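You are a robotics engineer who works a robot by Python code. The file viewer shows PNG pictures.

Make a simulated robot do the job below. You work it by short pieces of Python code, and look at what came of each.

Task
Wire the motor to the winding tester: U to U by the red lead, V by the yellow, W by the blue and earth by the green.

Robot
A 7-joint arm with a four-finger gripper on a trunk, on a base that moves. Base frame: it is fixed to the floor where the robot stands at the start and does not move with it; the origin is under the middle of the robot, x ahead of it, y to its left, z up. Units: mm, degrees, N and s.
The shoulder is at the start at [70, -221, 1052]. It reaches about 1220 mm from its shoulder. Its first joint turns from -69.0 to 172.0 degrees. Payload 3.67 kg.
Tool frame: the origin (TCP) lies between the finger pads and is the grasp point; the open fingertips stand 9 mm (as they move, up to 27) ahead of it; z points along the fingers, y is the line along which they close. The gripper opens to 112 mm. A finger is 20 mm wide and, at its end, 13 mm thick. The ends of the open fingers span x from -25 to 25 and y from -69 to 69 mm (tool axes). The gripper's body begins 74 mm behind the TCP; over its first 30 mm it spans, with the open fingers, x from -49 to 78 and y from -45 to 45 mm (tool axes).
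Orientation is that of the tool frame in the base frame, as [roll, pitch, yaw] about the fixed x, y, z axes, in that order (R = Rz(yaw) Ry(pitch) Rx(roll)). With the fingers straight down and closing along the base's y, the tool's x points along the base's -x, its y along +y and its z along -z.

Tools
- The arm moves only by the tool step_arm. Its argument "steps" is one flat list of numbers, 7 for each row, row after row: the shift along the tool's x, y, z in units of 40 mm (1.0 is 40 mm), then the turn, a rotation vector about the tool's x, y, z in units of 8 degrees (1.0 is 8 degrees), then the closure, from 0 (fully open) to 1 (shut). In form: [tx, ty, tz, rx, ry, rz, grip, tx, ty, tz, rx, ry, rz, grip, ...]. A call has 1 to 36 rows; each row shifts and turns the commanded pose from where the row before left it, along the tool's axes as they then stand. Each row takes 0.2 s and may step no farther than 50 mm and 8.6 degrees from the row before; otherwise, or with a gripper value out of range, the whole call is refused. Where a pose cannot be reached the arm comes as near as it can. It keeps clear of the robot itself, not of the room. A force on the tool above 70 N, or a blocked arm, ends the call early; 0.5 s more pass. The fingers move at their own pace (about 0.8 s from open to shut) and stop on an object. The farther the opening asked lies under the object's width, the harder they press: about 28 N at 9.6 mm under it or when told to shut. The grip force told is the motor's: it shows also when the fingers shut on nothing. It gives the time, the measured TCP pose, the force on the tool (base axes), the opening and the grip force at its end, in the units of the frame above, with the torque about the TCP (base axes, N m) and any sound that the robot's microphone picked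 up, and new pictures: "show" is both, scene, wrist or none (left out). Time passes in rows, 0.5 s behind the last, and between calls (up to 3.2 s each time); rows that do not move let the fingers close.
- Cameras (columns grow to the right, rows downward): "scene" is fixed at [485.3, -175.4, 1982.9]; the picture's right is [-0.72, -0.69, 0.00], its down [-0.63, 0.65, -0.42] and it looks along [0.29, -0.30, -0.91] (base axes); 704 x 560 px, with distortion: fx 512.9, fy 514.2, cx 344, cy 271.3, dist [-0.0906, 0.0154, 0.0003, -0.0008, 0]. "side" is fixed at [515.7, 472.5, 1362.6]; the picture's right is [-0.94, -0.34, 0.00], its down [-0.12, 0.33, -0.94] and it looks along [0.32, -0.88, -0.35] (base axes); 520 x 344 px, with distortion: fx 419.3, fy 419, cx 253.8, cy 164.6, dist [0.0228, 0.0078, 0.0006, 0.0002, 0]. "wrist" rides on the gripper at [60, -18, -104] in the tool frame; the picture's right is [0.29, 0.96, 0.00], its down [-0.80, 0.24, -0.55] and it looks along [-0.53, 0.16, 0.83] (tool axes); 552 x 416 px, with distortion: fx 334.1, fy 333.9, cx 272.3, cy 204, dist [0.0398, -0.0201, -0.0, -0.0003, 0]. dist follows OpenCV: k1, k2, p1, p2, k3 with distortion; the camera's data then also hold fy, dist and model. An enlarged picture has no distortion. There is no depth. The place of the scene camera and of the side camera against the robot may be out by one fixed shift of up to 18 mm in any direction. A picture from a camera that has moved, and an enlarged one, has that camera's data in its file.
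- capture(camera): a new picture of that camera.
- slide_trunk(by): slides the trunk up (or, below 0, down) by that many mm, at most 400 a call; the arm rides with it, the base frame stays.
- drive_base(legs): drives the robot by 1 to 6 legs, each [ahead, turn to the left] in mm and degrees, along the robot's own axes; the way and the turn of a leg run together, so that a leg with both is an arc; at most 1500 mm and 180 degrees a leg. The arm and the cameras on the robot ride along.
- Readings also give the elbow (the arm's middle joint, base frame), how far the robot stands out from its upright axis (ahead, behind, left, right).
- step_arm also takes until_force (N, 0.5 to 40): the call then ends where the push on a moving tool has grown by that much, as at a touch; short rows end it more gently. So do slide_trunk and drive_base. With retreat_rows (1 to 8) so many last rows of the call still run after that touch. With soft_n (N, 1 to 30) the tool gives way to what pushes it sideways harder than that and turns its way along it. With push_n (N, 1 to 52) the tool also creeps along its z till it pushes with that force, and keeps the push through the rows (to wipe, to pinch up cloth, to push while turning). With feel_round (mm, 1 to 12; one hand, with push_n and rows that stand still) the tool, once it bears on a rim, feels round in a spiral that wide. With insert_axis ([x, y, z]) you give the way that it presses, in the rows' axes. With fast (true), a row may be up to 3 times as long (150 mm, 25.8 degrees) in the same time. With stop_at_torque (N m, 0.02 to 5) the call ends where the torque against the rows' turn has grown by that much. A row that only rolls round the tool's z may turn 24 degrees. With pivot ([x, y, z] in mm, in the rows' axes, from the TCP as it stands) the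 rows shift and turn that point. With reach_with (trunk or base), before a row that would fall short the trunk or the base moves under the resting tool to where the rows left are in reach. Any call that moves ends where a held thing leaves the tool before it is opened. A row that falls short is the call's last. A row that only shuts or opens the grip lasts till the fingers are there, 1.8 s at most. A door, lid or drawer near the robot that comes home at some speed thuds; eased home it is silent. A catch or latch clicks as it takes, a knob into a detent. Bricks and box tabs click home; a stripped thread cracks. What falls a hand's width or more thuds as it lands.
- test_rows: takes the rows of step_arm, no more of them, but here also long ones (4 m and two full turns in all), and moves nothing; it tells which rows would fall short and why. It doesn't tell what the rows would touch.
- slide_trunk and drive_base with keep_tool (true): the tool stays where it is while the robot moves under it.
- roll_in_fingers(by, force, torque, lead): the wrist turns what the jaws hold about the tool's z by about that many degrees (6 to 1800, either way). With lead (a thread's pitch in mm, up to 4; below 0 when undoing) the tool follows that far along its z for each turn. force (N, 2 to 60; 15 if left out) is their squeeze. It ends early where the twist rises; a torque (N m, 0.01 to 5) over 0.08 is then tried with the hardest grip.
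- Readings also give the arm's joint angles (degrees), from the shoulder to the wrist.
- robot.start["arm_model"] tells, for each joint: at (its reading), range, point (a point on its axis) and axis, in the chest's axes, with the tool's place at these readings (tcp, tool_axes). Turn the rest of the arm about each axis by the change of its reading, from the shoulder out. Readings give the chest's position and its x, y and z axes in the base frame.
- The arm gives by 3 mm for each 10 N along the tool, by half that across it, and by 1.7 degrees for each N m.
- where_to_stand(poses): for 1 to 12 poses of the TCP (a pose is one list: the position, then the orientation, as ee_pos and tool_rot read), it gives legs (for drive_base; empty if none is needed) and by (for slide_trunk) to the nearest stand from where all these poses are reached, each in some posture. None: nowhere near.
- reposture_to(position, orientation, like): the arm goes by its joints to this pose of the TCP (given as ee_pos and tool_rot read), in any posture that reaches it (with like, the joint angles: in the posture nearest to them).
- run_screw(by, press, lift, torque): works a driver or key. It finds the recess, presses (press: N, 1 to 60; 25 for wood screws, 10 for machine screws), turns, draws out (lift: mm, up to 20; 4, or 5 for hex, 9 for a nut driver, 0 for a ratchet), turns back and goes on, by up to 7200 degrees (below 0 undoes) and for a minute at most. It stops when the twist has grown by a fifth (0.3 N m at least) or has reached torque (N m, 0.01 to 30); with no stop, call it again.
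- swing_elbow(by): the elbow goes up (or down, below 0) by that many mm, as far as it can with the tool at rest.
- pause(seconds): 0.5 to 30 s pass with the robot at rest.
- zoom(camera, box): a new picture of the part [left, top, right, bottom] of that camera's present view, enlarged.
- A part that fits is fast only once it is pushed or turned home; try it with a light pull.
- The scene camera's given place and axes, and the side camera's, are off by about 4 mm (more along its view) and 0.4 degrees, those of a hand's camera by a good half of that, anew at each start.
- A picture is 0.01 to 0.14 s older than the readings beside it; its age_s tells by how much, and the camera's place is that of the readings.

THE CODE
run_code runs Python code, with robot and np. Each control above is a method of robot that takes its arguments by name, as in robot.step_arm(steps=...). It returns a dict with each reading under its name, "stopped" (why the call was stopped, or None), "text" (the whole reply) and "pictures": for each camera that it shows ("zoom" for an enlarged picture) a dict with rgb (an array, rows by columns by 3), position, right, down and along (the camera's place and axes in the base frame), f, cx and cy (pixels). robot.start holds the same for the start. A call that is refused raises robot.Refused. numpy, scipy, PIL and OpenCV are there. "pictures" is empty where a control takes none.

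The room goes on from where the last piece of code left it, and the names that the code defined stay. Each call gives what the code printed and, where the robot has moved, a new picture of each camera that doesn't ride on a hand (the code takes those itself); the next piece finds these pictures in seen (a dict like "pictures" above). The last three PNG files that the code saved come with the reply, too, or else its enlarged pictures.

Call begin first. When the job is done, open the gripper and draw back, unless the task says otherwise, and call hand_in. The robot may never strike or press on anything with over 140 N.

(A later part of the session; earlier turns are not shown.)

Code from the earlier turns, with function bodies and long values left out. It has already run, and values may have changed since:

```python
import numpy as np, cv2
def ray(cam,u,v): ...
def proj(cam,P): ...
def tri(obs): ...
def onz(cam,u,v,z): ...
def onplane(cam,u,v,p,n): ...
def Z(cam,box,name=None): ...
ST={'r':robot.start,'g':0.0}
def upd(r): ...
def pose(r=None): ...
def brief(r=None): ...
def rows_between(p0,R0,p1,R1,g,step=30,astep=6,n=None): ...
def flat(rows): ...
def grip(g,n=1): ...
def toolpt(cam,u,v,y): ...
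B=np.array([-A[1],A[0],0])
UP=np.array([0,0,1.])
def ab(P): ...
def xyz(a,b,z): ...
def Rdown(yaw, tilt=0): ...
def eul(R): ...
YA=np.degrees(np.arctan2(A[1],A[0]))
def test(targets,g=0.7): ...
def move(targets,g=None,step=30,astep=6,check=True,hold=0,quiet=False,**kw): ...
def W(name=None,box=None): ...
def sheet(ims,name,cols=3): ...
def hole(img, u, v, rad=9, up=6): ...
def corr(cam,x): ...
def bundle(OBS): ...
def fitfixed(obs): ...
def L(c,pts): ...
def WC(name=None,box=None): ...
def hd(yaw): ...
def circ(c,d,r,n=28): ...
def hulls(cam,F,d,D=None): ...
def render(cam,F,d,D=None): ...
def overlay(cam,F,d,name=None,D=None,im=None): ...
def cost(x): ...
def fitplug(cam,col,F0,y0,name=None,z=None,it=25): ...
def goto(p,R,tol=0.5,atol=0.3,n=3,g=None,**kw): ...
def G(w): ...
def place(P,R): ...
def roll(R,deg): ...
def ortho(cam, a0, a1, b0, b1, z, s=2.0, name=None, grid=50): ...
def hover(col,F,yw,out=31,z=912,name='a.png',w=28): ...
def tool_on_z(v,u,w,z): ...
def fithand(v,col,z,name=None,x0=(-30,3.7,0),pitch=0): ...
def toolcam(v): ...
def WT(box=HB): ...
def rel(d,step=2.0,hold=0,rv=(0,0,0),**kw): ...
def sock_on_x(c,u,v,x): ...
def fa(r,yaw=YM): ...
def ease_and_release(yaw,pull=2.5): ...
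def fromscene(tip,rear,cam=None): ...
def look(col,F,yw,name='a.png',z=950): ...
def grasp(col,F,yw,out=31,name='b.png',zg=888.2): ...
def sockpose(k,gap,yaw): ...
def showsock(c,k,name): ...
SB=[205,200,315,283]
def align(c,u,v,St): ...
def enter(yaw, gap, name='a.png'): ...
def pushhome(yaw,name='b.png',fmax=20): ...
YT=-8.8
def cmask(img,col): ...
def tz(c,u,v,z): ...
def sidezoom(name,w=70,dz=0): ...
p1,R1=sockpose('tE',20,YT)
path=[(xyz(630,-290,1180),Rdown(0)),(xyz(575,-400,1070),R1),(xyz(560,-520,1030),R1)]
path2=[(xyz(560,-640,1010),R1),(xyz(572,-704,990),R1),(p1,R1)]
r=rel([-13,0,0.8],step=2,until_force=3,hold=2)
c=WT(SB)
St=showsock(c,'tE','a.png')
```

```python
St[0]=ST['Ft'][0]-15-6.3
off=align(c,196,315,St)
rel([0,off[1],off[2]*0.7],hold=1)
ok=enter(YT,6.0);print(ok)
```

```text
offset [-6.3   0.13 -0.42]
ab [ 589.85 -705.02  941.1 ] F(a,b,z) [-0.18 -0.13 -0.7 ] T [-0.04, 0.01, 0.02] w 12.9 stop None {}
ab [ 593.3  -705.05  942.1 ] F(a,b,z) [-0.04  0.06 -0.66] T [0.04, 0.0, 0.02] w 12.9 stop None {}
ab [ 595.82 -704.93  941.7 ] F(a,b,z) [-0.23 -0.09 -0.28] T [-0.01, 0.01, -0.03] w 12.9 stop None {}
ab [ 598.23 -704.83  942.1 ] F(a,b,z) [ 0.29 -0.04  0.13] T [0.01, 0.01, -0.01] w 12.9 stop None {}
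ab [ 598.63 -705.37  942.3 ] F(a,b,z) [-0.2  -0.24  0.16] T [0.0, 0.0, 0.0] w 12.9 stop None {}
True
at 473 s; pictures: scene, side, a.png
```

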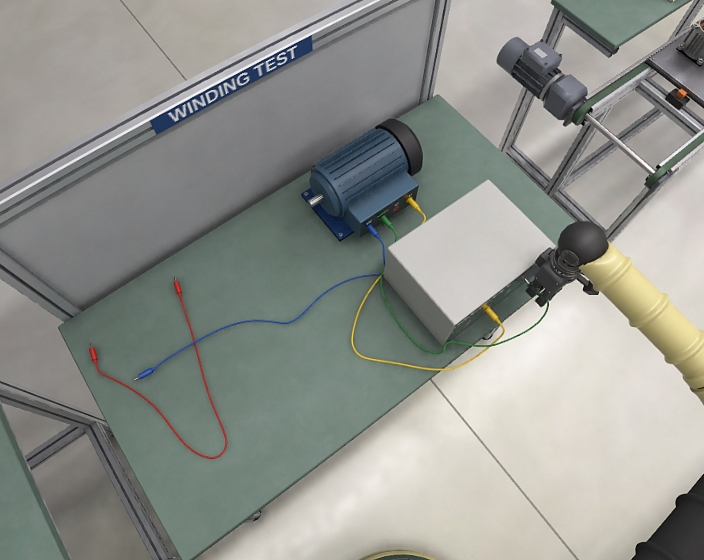

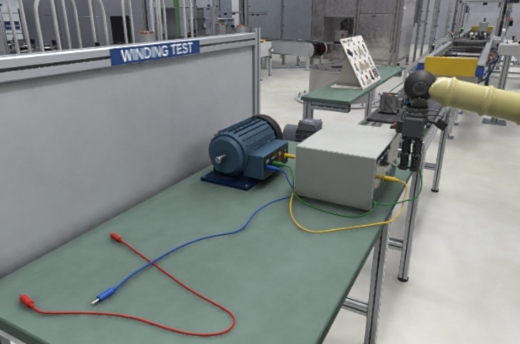

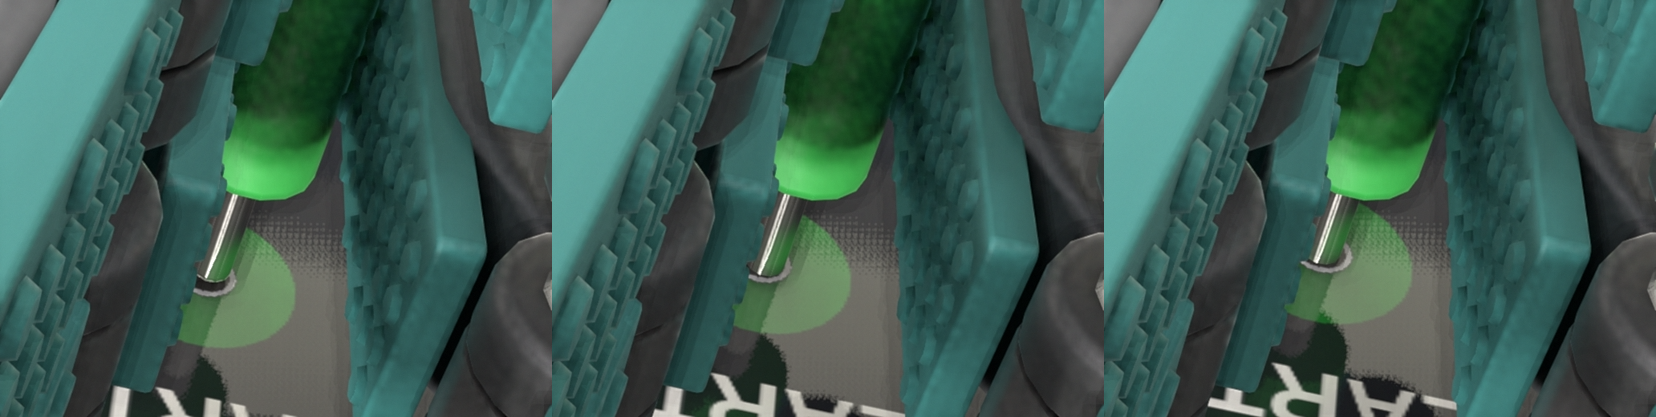

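```python
if pushhome(YT,fmax=16):
    ease_and_release(YT)
    rel([25,0,-110],step=20,hold=1)
    print(ST['r']['joint angles'],ST['r']['elbow'])
```

```text
ab [ 601.39 -705.52  943.1 ] F(a,b,z) [-2.95 -0.72  0.56] T [0.0, 0.07, -0.04] w 12.9 stop None {}
ab [ 603.08 -704.12  942.7 ] F(a,b,z) [-2.43 -1.01 -0.12] T [0.0, 0.03, 0.01] w 12.9 stop None {}
ab [ 605.01 -705.93  942.2 ] F(a,b,z) [-4.12 -0.11 -0.64] T [0.03, 0.1, 0.01] w 12.9 stop None {}
ab [ 607.01 -705.18  942.3 ] F(a,b,z) [-8.28 -0.1   0.1 ] T [0.02, 0.19, -0.05] w 12.9 stop None {}
ab [ 607.49 -706.22  941.6 ] F(a,b,z) [-10.71  -0.87   0.5 ] T [-0.01, 0.2, -0.06] w 12.9 stop None {}
ab [ 610.07 -705.89  943.1 ] F(a,b,z) [-8.91 -1.73  1.57] T [-0.01, 0.08, -0.07] w 12.9 stop None {'heard': 'snap'}
ab [ 611.93 -706.69  943.7 ] F(a,b,z) [-14.25  -1.69   2.07] T [0.01, 0.21, -0.1] w 12.9 stop None {}
snap True travel 13.283596547654641
ab [ 611.83 -706.71  943.5 ] F(a,b,z) [-5.45 -1.27  0.16] T [0.0, 0.06, -0.09] w 12.9 stop None {}
ab [ 611.63 -706.74  943.2 ] F(a,b,z) [ 3.92 -1.84  0.52] T [-0.03, -0.12, -0.07] w 12.9 stop None {}
ab [ 611.73 -706.73  943.4 ] F(a,b,z) [ 1.03 -0.79 -0.22] T [-0.01, -0.02, -0.09] w 12.9 stop None {}
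t 485.0 pos [487.8, -797.3, 943.1] rot [-179.9, 0.0, 171.1] F [0.4, 0.3, 0.0] T [-0.03, 0.01, -0.02] w 21.3 gf 0.0 J [137.9, 95.1, 50.4, 102.0, -92.6, -98.8, 7.4] stop None
ab [ 612.37 -706.32  982.9 ] F(a,b,z) [0.44 0.38 0.8 ] T [0.01, 0.01, 0.0] w 21.3 stop None {}
ab [ 585.83 -708.22 1090.9 ] F(a,b,z) [-0.59  0.51  0.3 ] T [-0.02, 0.0, 0.0] w 21.3 stop None {}
[145.3, 92.6, 59.5, 100.1, -88.2, -114.9, 7.9] [30.1, -740.1, 1117.9]
at 489 s; pictures: scene, side, b.png, a.png
```

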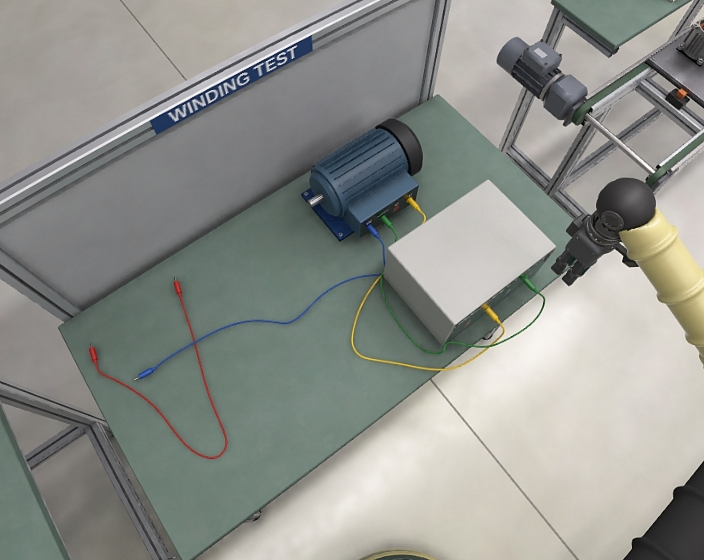

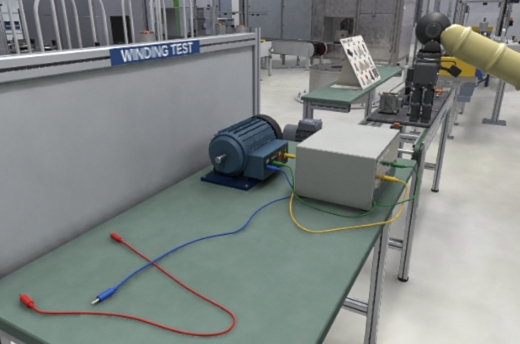

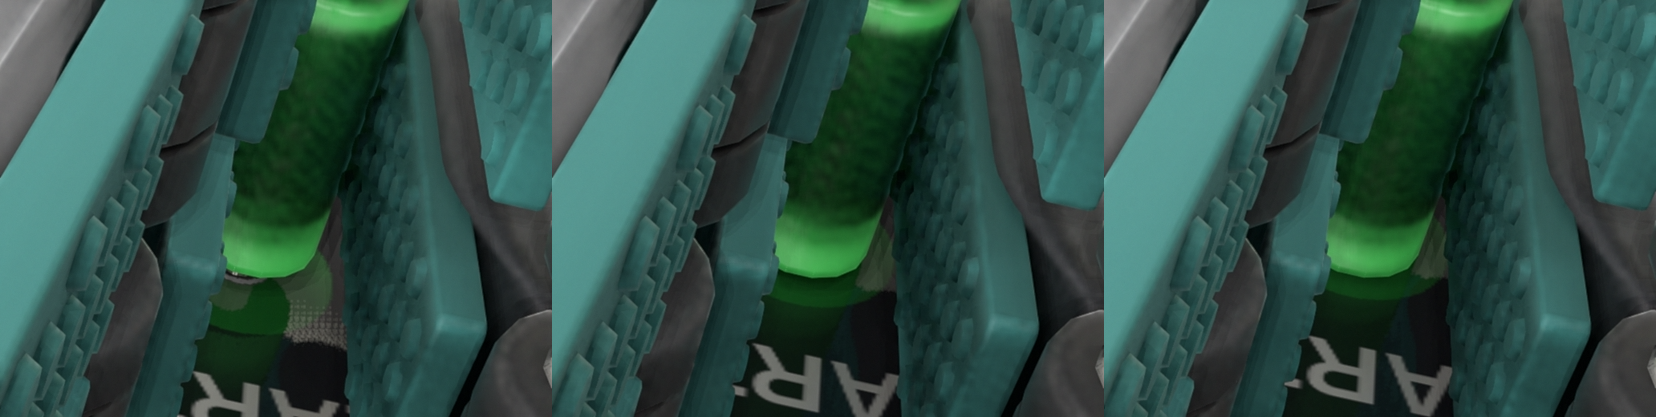

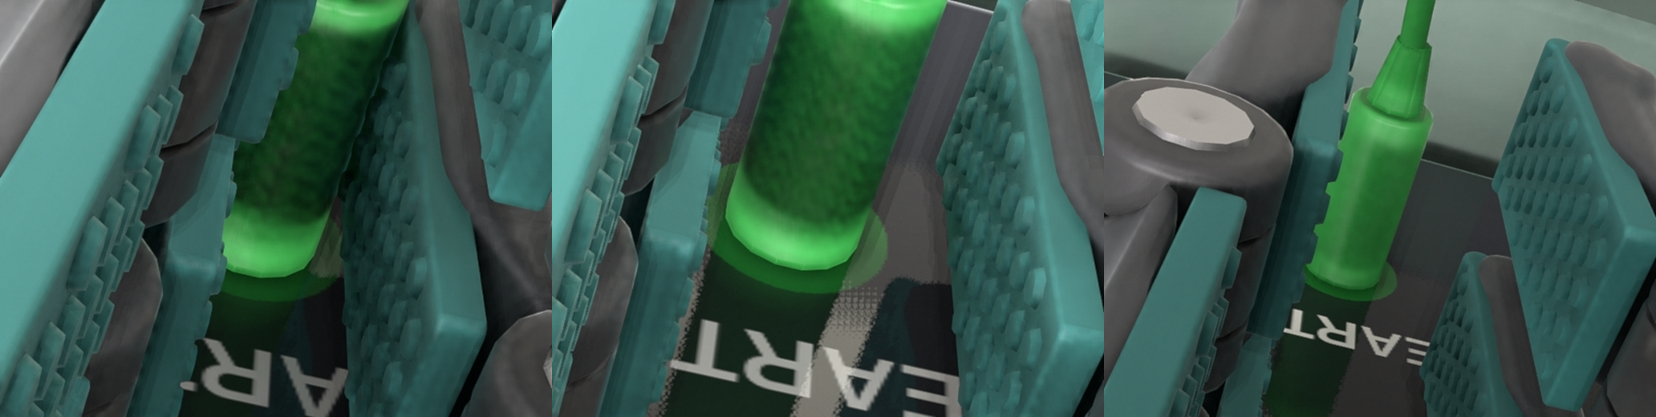

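```python
r=upd(robot.slide_trunk(by=130));brief()
r=upd(robot.reposture_to(position=[float(x) for x in xyz(640,-560,1250)],orientation=eul(Rdown(YA)),like=[160,5,-35,105,5,-60,-35]));brief();print(r['elbow'])
r=upd(robot.slide_trunk(by=-100));brief()
r=upd(robot.drive_base(legs=[[120,0]]));brief();print(r['robot x, y, heading'],ab(pose()[0]))
zq=Z('scene',[70,260,270,470],'a.png')
```

```text
t 491.3 pos [462.8, -792.8, 1221.6] rot [-179.9, 0.0, 171.1] F [0.7, -0.2, -0.4] T [0.02, -0.02, 0.04] w 21.3 gf 0.0 J [145.0, 92.6, 59.7, 100.6, -88.1, -114.8, 8.3] stop None
t 498.4 pos [537.1, -658.1, 1250.6] rot [179.9, 0.0, 170.5] F [-0.3, -0.2, 0.6] T [0.01, -0.05, -0.03] w 21.3 gf 0.1 J [160.9, 7.9, -36.6, 106.3, 6.5, -53.9, -40.8] stop None
[275.8, -345.2, 1726.7]
t 500.1 pos [538.0, -658.5, 1151.0] rot [179.9, 0.1, 170.5] F [0.7, -0.2, 0.1] T [-0.04, 0.0, 0.01] w 21.3 gf 0.0 J [160.7, 7.6, -36.8, 106.4, 7.0, -53.9, -41.2] stop None
t 501.9 pos [655.8, -675.8, 1150.4] rot [179.9, 0.1, 170.6] F [-0.2, -0.1, -0.8] T [-0.01, 0.03, 0.01] w 21.3 gf 0.0 J [160.7, 7.6, -36.8, 106.4, 7.0, -53.9, -41.2] stop None
[181.7, -9.6, -9.2] [ 758.35 -558.29 1150.4 ]
at 502 s; pictures: scene, side, a.png
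```

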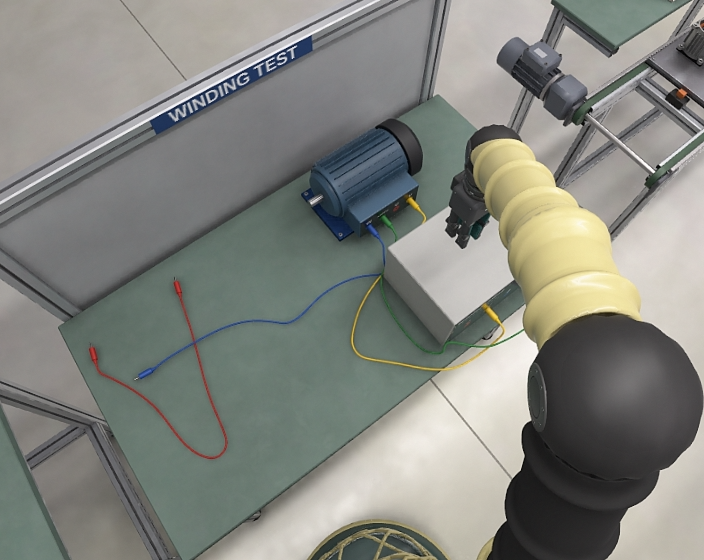

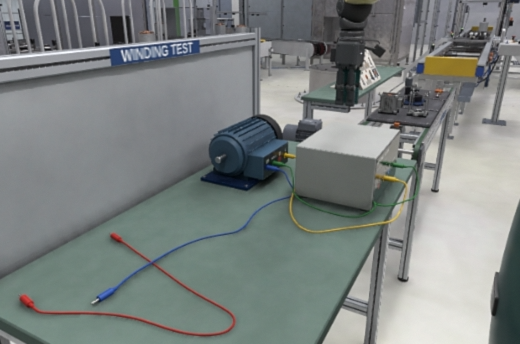

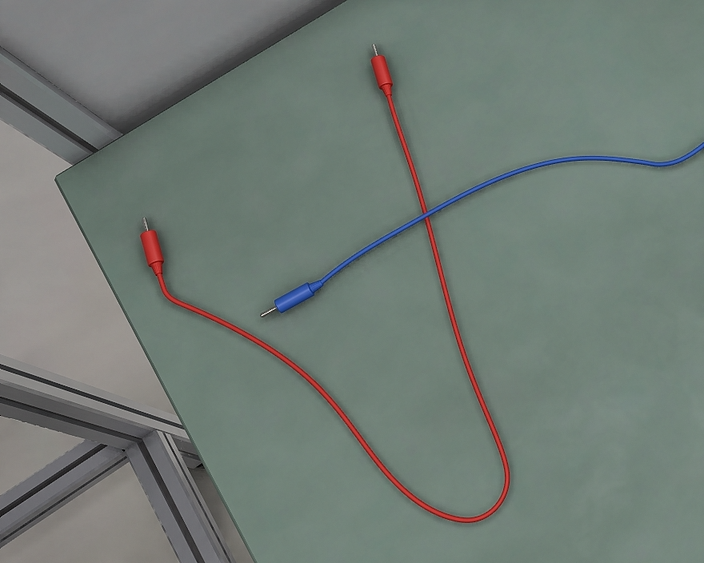

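```python
F,yw=fromscene((262,316),(323,282),zq)
pg=F-hd(yw)*45
path=[(xyz(900,-250,1120),Rdown(YA)),(xyz(950,0,1060),Rdown(30)),(np.array([pg[0],pg[1],1000]),Rdown(yw))]
test(path+[(np.array([pg[0],pg[1],888]),Rdown(yw))])
move(path,g=G(40))
F,yw=look('b',F,yw)
F,yw=hover('b',F,yw,name='b.png')
```

```text
scene guess [986.45 126.24 869.5 ] 76.23204728563654 55.79171307479601
every row is in reach
t 508.8 pos [984.2, -83.9, 998.3] rot [-179.9, 0.0, -103.8] F [-0.2, 0.0, -0.7] T [-0.02, 0.0, -0.01] w 39.5 gf 0.1 J [135.8, -10.0, 20.6, 84.6, -9.5, -51.0, -58.0] stop None
   ab [984.55  79.69 998.3 ] err [ 1.15 -1.89 -1.7 ] angerr [-0.02 -0.1  -0.03]
plug b F ab [988.45 124.42 869.5 ] yaw 75.7 misfit 0.036
plug b F ab [988.74 126.02 869.5 ] yaw 75.5 misfit 0.039
at 511 s; pictures: scene, side, a.png, b.png
```

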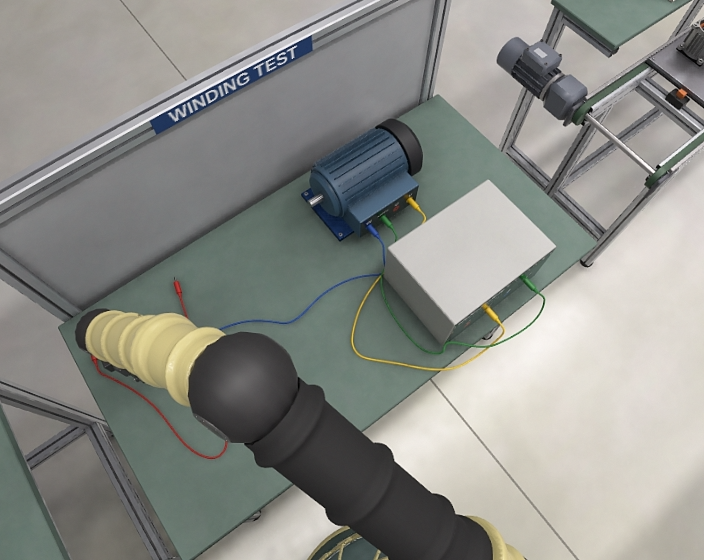

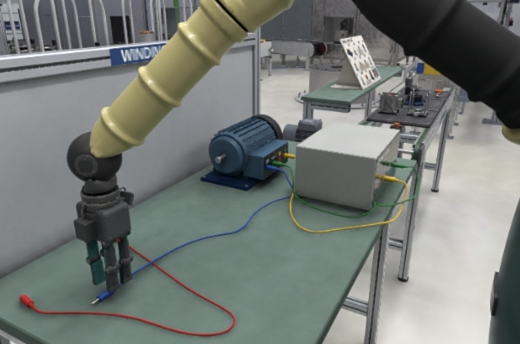

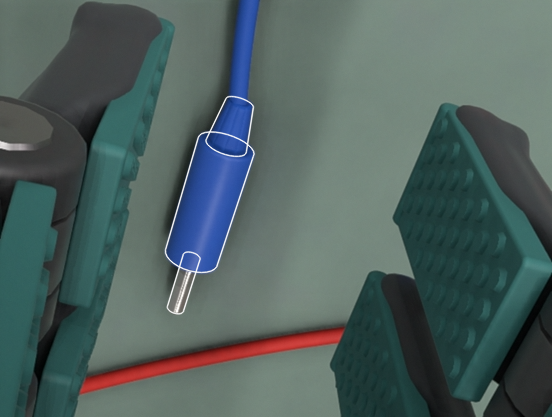

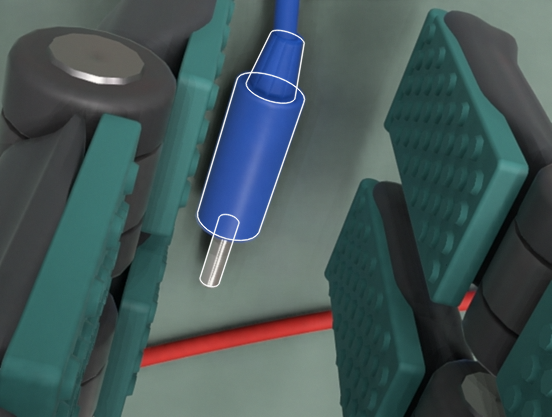

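```python
grasp('b',F,yw,out=31.5,name='a.png')
p,R=pose()
path=[(p+UP*50-B*10,R),(xyz(950,20,1080),R),(xyz(880,-80,1230),Rdown(50)),(xyz(820,-200,1280),Rdown(10))]
test(path,1.0)
move(path,step=15,hold=1)
r=upd(robot.drive_base(legs=[[-110,0]]));brief();print(r['robot x, y, heading'],ab(pose()[0]))
p1,R1=sockpose('tW',20,YT);print(ab(p1))
path=[(xyz(640,-290,1170),Rdown(0)),(xyz(575,-400,1070),R1),(xyz(560,-520,1030),R1)]
path2=[(xyz(565,-620,1015),R1),(xyz(572,-645,995),R1),(p1,R1)]
test(path+path2,1.0)
move(path,step=15,hold=2)
vs=Z('side',[220,90,470,290],'b.png')
```

```text
before closing: plug in tool [-31.13  -1.     0.02] 27.458147631056818
ab [985.89  94.11 896.7 ] F(a,b,z) [-0.15  0.28  0.6 ] T [0.01, -0.01, -0.02] w 27.5 stop None {}
ab [985.26  94.82 888.  ] F(a,b,z) [-1.18  0.41  2.  ] T [0.01, -0.07, 0.0] w 27.5 stop None {}
t 514.9 pos [987.7, -69.4, 887.6] rot [180.0, 0.0, -104.4] F [-0.3, -0.4, -0.2] T [0.04, -0.01, 0.0] w 12.8 gf 27.9 J [127.5, -12.9, 18.7, 83.6, -10.5, -43.6, -56.0] stop None
in hand [-32.09   0.95  18.5 ] yaw 0.06 misfit 2044
every row is in reach
t 523.9 pos [779.7, -332.6, 1279.8] rot [179.9, -0.3, -170.0] F [0.2, 0.1, 0.0] T [-0.01, -0.03, 0.01] w 12.8 gf 27.5 J [169.6, 12.2, 11.0, 104.4, -14.9, -68.5, -5.0] stop None
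   ab [ 823.9  -199.35 1279.8 ] err [ 3.96 -0.   -0.2 ] angerr [ 0.05  0.31 -0.  ]
t 525.8 pos [670.3, -316.5, 1277.4] rot [179.9, -0.3, -170.0] F [0.0, -0.5, -0.4] T [0.06, -0.01, -0.01] w 12.8 gf 28.2 J [169.6, 12.2, 10.9, 104.4, -14.8, -68.5, -5.0] stop None
[72.3, 5.8, -9.4] [ 713.34 -201.53 1277.4 ]
[ 577.32 -646.05  943.64]
every row is in reach
t 533.7 pos [466.7, -604.4, 1032.4] rot [179.9, 0.1, 171.0] F [-0.1, 0.5, -0.3] T [0.01, -0.03, 0.02] w 12.8 gf 28.0 J [148.7, 96.2, 48.0, 124.0, -85.1, -106.5, 30.2] stop None
   ab [ 560.05 -519.08 1032.4 ] err [0.2 0.9 2.4] angerr [ 0.08 -0.11 -0.2 ]
at 534 s; pictures: scene, side, a.png, b.png
```

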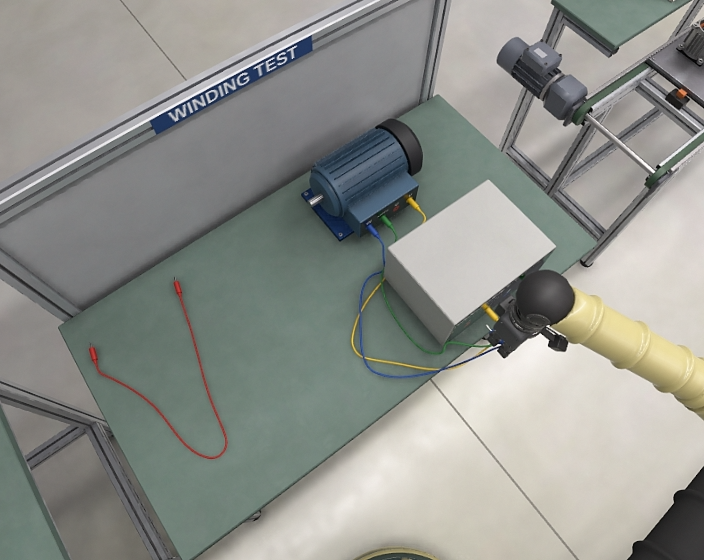

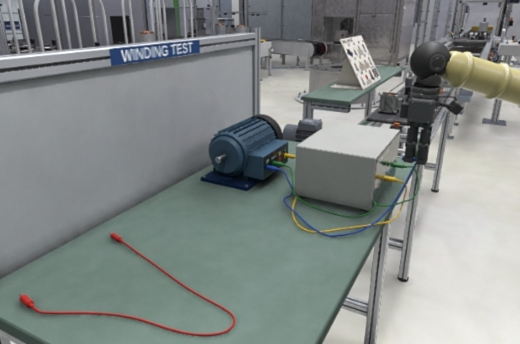

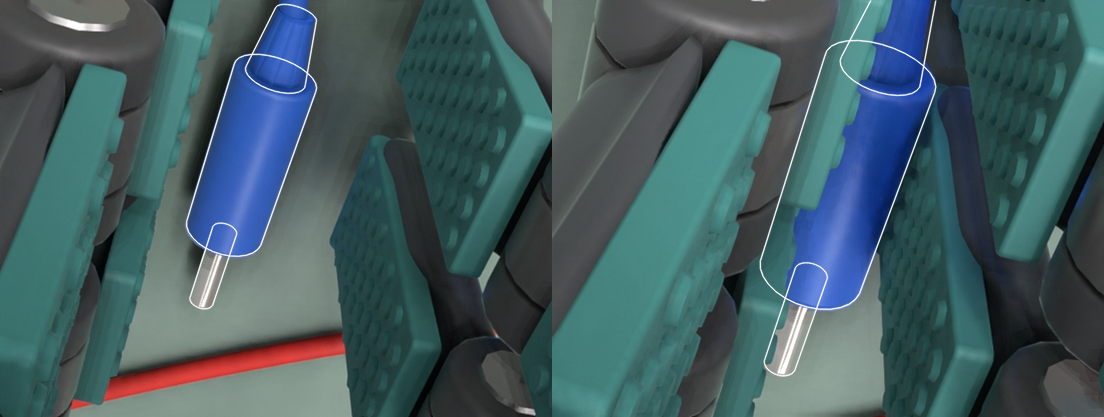

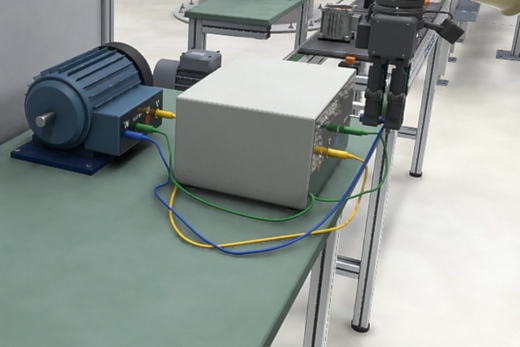

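```python
vs=Z('side',[375,135,455,205],'c.png')
move(path2,step=5,until_force=3,hold=2)
vs=Z('side',[350,135,440,225],'b.png')
c=WT([160,160,360,310]);St=showsock(c,'tW','a.png')
```

```text
t 542.5 pos [463.0, -733.8, 943.4] rot [179.8, 0.0, 171.6] F [-0.2, 0.0, 0.6] T [-0.02, -0.01, -0.03] w 12.8 gf 27.7 J [138.1, 100.8, 51.0, 112.1, -94.4, -100.9, 12.7] stop None
   ab [ 577.76 -647.32  943.4 ] err [ 0.22 -1.33 -0.24] angerr [ 0.2  -0.03  0.4 ]
socket in tool [-66.43   1.34  18.64] px [218.22 328.67] minus pin tip [-19.34   0.37   0.14] pin px [241.55 255.56]
at 543 s; pictures: scene, side, c.png, b.png, a.png
```

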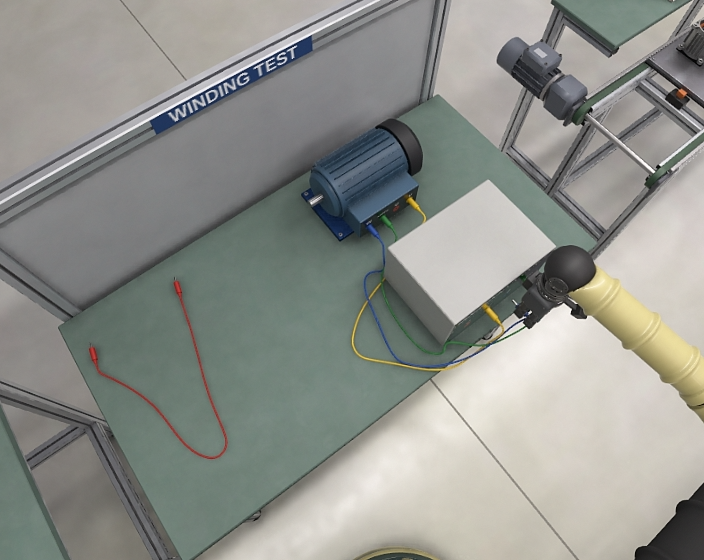

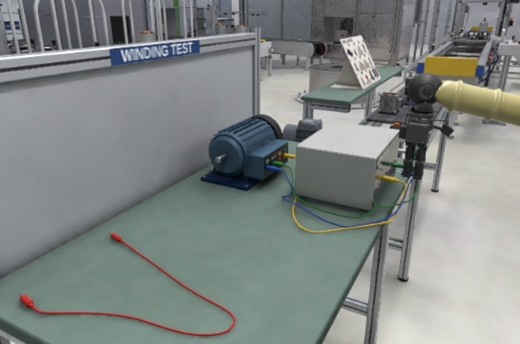

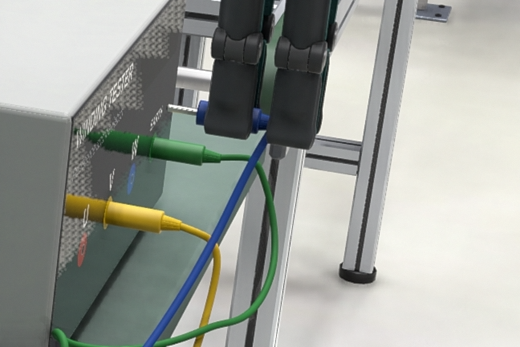

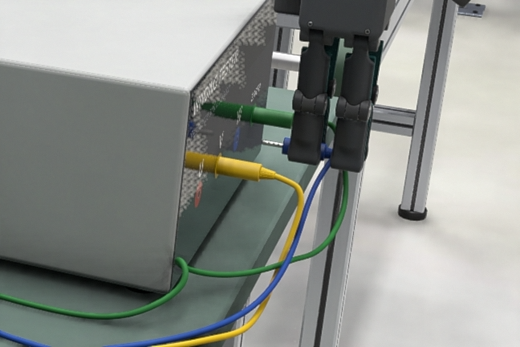

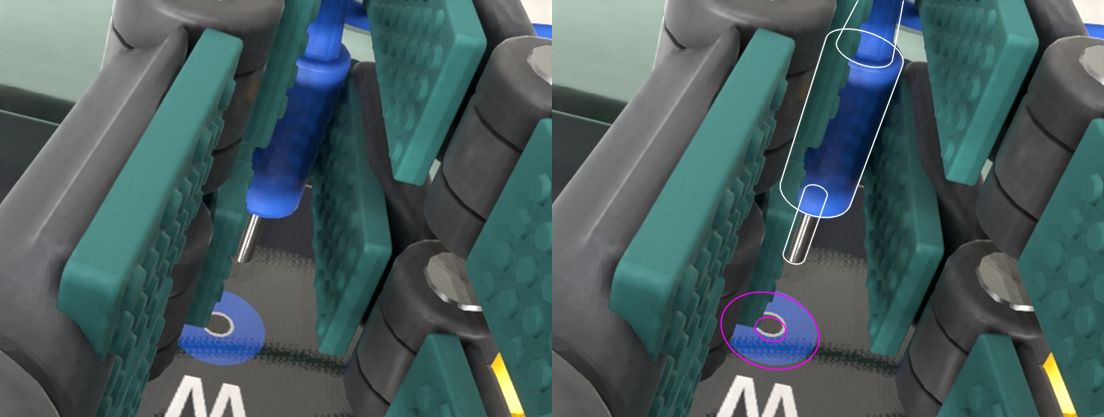

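```python
r=rel([-13,0,0.6],step=2,until_force=3,hold=2)
vs=Z('side',[368,145,428,190],'b.png')
c=WT(SB);St=showsock(c,'tW','a.png')
```

```text
ab [ 590.88 -647.56  941.5 ] F(a,b,z) [ 0.06  0.07 -0.03] T [0.0, 0.0, 0.02] w 12.8 stop None {}
socket in tool [-53.32   1.21  16.26] px [199.52 321.48] minus pin tip [-6.23  0.24 -2.24] pin px [214.19 260.57]
at 545 s; pictures: scene, side, b.png, a.png
```

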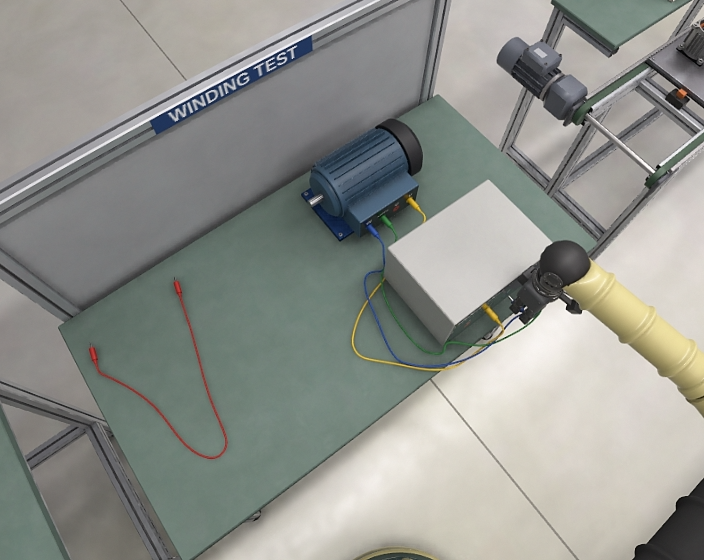

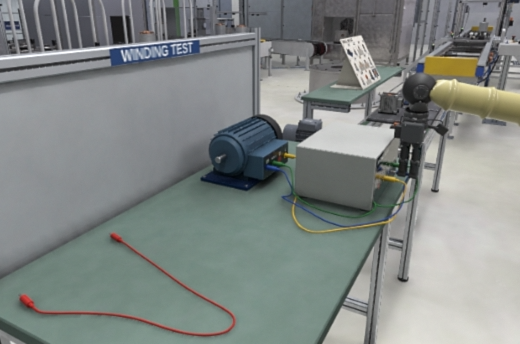

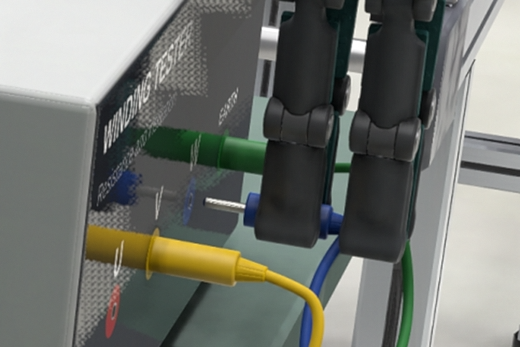

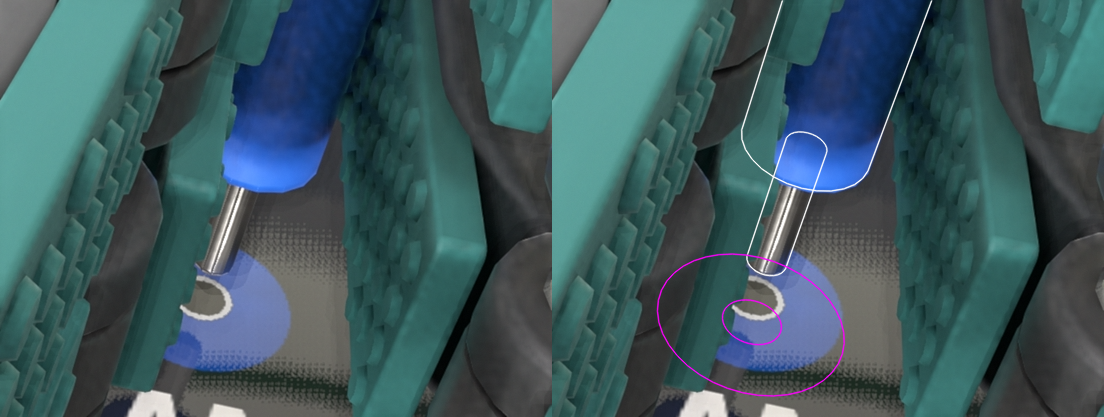

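```python
St[0]=ST['Ft'][0]-15-6.0
off=align(c,202,298,St)
rel([0,off[1],off[2]*0.8],hold=1)
ok=enter(YT,6.0);print(ok)
```

```text
offset [-6.    0.21  0.86]
ab [ 590.83 -647.26  941.  ] F(a,b,z) [-0.13  0.18  0.2 ] T [0.02, -0.03, 0.01] w 12.8 stop None {}
ab [ 596.45 -646.93  942.2 ] F(a,b,z) [ 0.15  0.14 -0.24] T [0.01, 0.01, 0.0] w 12.8 stop None {}
ab [ 597.19 -646.5   942.2 ] F(a,b,z) [ 0.08 -0.03 -0.43] T [0.0, -0.01, -0.02] w 12.8 stop None {}
ab [ 597.74 -645.5   943.2 ] F(a,b,z) [-0.44 -0.12  0.16] T [-0.02, 0.0, -0.01] w 12.8 stop None {}
ab [ 600.27 -645.48  941.5 ] F(a,b,z) [-1.16 -0.19  0.49] T [-0.01, -0.01, -0.01] w 12.8 stop None {}
True
at 549 s; pictures: scene, side, a.png
```

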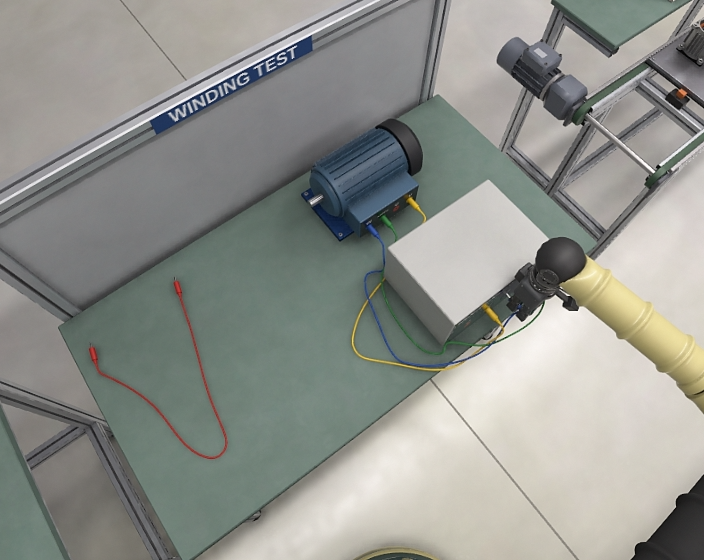

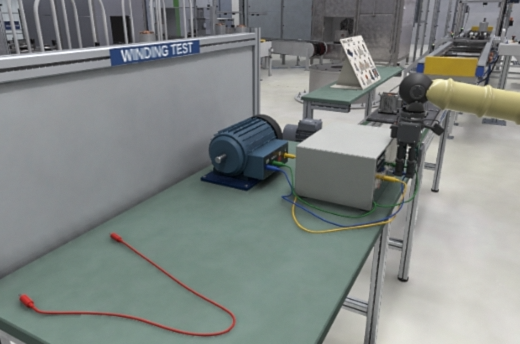

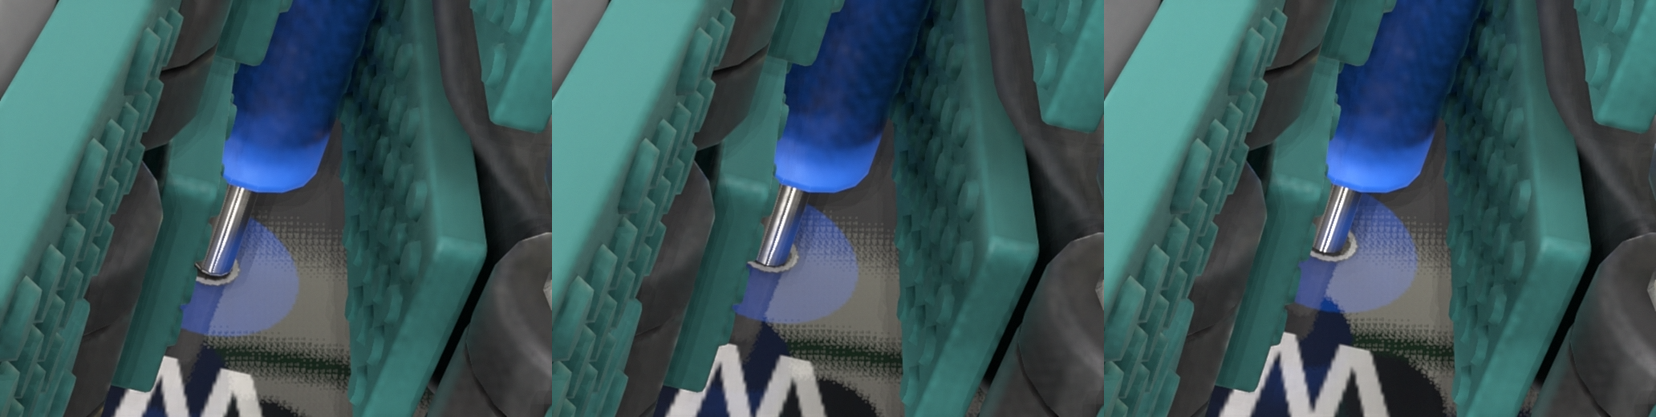

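```python
if pushhome(YT,fmax=16):
    ease_and_release(YT)
    rel([20,0,-70],step=20,hold=1)
    vs=Z('side',[350,135,440,225],'c.png')
    print(ST['r']['joint angles'],ST['r']['elbow'])
```

```text
ab [ 600.99 -646.78  942.4 ] F(a,b,z) [-3.35 -0.8   1.48] T [-0.05, 0.01, -0.04] w 12.8 stop None {}
ab [ 604.1  -645.95  941.9 ] F(a,b,z) [-2.86 -0.68  1.  ] T [-0.01, 0.0, -0.02] w 12.8 stop None {}
ab [ 605.56 -645.    942.4 ] F(a,b,z) [-4.21 -1.54  1.29] T [0.0, 0.05, -0.07] w 12.8 stop None {}
ab [ 608.08 -645.49  943.  ] F(a,b,z) [-8.69 -0.94  0.35] T [0.02, 0.18, -0.08] w 12.8 stop None {}
ab [ 609.29 -646.1   942.9 ] F(a,b,z) [-10.16  -0.51  -0.31] T [0.03, 0.19, -0.01] w 12.8 stop None {}
ab [ 611.97 -646.97  943.5 ] F(a,b,z) [-8.87 -0.8  -0.14] T [0.04, 0.22, -0.01] w 12.8 stop None {'heard': 'snap'}
ab [ 613.12 -646.57  943.1 ] F(a,b,z) [-16.99  -1.18   0.31] T [0.05, 0.28, -0.07] w 12.8 stop None {}
snap True travel 12.842409444190821
ab [ 613.01 -646.49  942.9 ] F(a,b,z) [-8.51 -0.33  0.46] T [-0.06, 0.12, -0.13] w 12.8 stop None {}
ab [ 612.83 -646.62  942.6 ] F(a,b,z) [ 3.75 -0.69 -0.17] T [-0.02, -0.04, -0.05] w 12.8 stop None {}
ab [ 612.81 -646.52  942.6 ] F(a,b,z) [ 0.58 -1.24  0.39] T [-0.03, 0.01, -0.07] w 12.8 stop None {}
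t 562.4 pos [497.0, -739.7, 941.6] rot [179.8, 0.1, 171.4] F [0.0, -0.3, 0.3] T [-0.01, 0.02, 0.02] w 21.7 gf 0.1 J [137.2, 96.0, 48.5, 108.2, -92.4, -96.5, 12.9] stop None
ab [ 612.85 -647.33  982.2 ] F(a,b,z) [ 0.31 -0.05  0.9 ] T [0.02, -0.02, 0.0] w 21.7 stop None {}
ab [ 592.1  -645.73 1051.8 ] F(a,b,z) [-0.28 -0.15 -0.1 ] T [-0.01, 0.01, 0.02] w 21.7 stop None {}
[142.4, 95.5, 56.3, 108.8, -88.3, -108.9, 14.1] [20.6, -738.7, 1119.0]
at 566 s; pictures: scene, side, b.png, a.png, c.png
```

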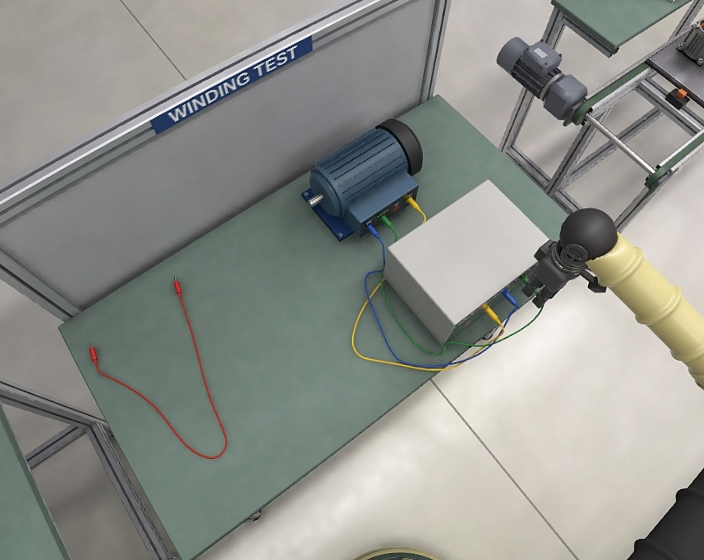

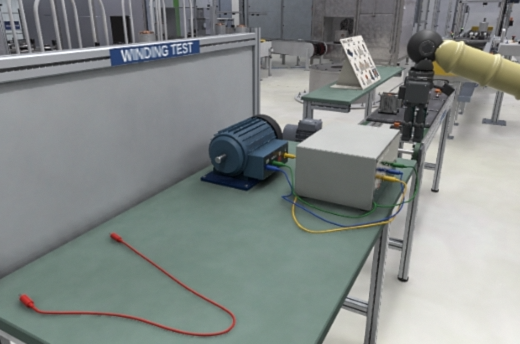

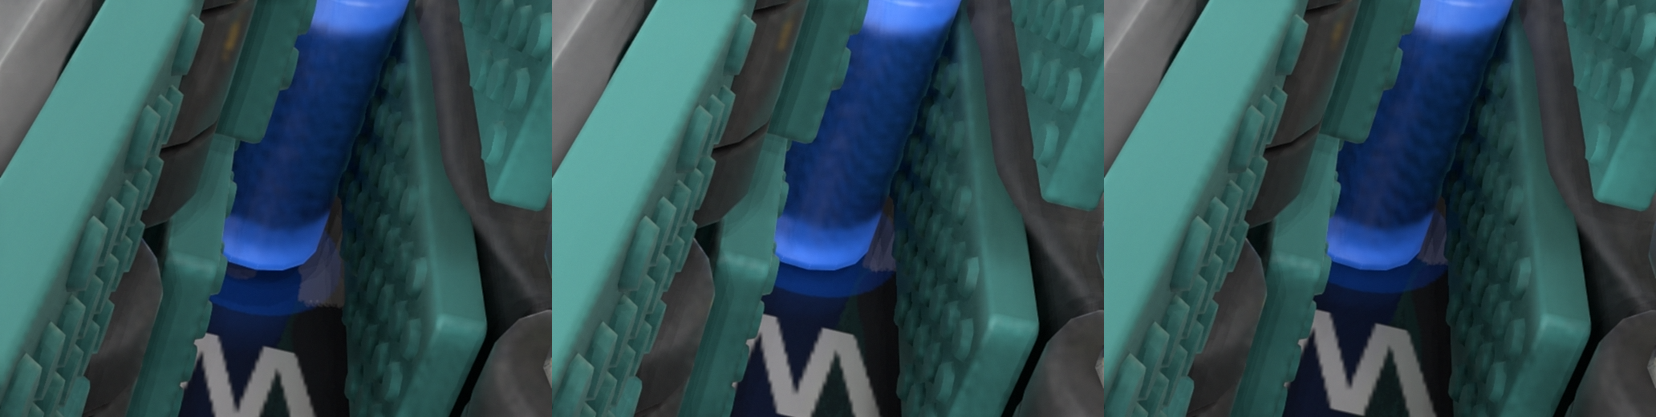

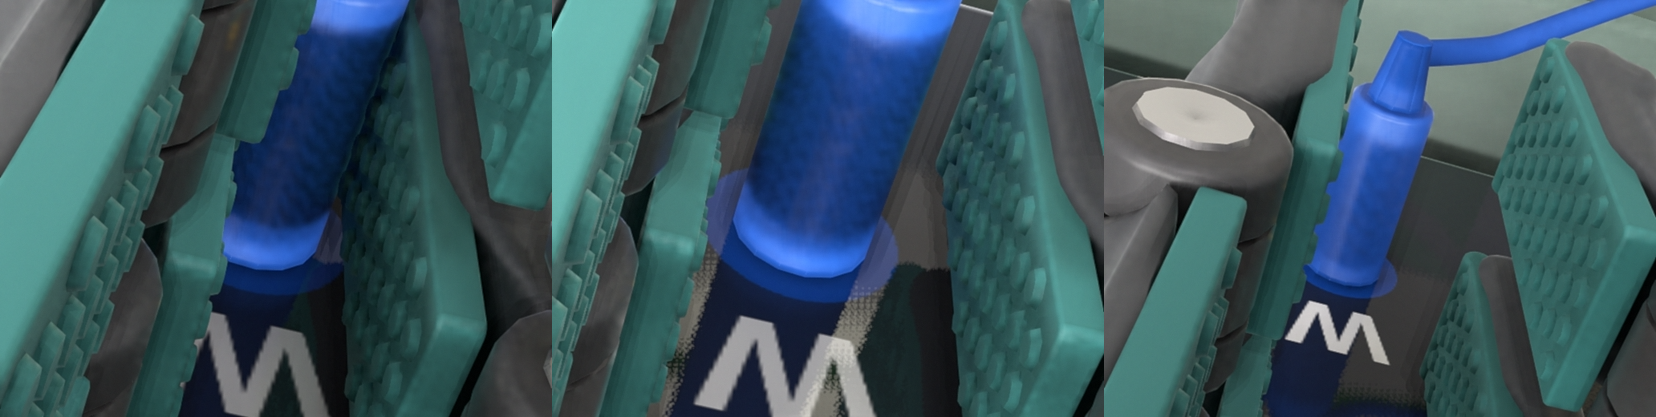

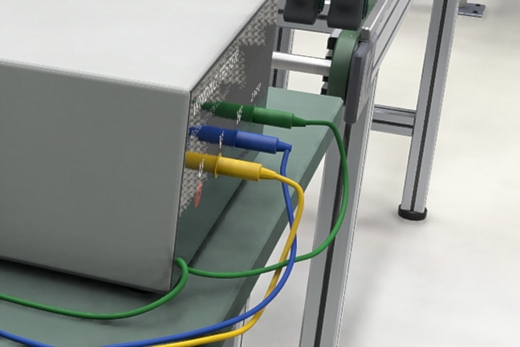

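```python
r=upd(robot.slide_trunk(by=150));brief()
r=upd(robot.reposture_to(position=[float(x) for x in xyz(640,-560,1250)],orientation=eul(Rdown(YA)),like=[160,5,-35,105,5,-60,-35]));brief();print(r['elbow'])
r=upd(robot.slide_trunk(by=-130));brief();print(r['trunk travel left (down, up)'])
r=upd(robot.drive_base(legs=[[135,0]]));brief();print(r['robot x, y, heading'],ab(pose()[0]))
zq=Z('scene',[70,260,270,470],'c.png')
F,yw=fromscene((145,218),(159,274),zq)
pg=F-hd(yw)*45
path=[(xyz(900,-250,1100),Rdown(YA)),(xyz(1020,100,1050),Rdown(yw)),(np.array([pg[0],pg[1],1000]),Rdown(yw))]
test(path+[(np.array([*(F-hd(yw)*31)[:2],888]),Rdown(yw))])
move(path,g=G(40))
F,yw=look('r',F,yw)
F,yw=hover('r',F,yw,name='b.png')
```

```text
t 568.6 pos [477.5, -735.1, 1201.3] rot [179.9, 0.0, 171.5] F [-0.2, 0.0, -0.1] T [-0.01, 0.01, 0.02] w 21.7 gf 0.1 J [140.8, 95.3, 57.8, 108.7, -88.0, -108.8, 14.0] stop None
t 575.2 pos [539.1, -657.5, 1249.9] rot [179.8, -0.2, 170.7] F [-0.7, 0.0, 0.6] T [-0.01, 0.02, 0.02] w 21.7 gf 0.0 J [157.5, 7.3, -38.1, 109.3, 11.0, -49.3, -45.4] stop None
[310.1, -348.8, 1759.0]
t 577.3 pos [538.7, -658.1, 1120.4] rot [179.8, -0.2, 170.7] F [0.0, -0.3, 0.1] T [0.02, 0.03, -0.03] w 21.7 gf 0.0 J [157.4, 7.2, -38.2, 109.3, 11.2, -49.3, -45.5] stop None
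[-615.0, 225.0]
t 579.2 pos [672.1, -681.1, 1120.4] rot [179.8, -0.2, 170.6] F [-0.8, 0.3, -0.4] T [0.01, 0.01, 0.01] w 21.7 gf 0.0 J [157.4, 7.2, -38.2, 109.3, 11.2, -49.2, -45.5] stop None
[206.0, -16.3, -9.3] [ 775.3  -560.83 1120.4 ]
scene guess [1112.83  189.77  869.5 ] -20.694566615106734 55.17115286779842
every row is in reach
t 586.4 pos [1087.8, 19.2, 998.4] rot [-179.9, 0.3, 159.3] F [1.4, 0.0, 0.3] T [0.0, -0.04, 0.0] w 39.8 gf 0.0 J [124.1, -15.1, 27.7, 63.3, -17.2, -61.5, 47.2] stop None
   ab [1069.71  198.48  998.4 ] err [ 1.  -0.2 -1.6] angerr [-0.2  -0.25 -0.01]
plug r F ab [1117.33  188.75  869.5 ] yaw -20.0 misfit 0.034
plug r F ab [1117.09  189.84  869.5 ] yaw -20.1 misfit 0.033
at 589 s; pictures: scene, side, c.png, a.png, b.png
```

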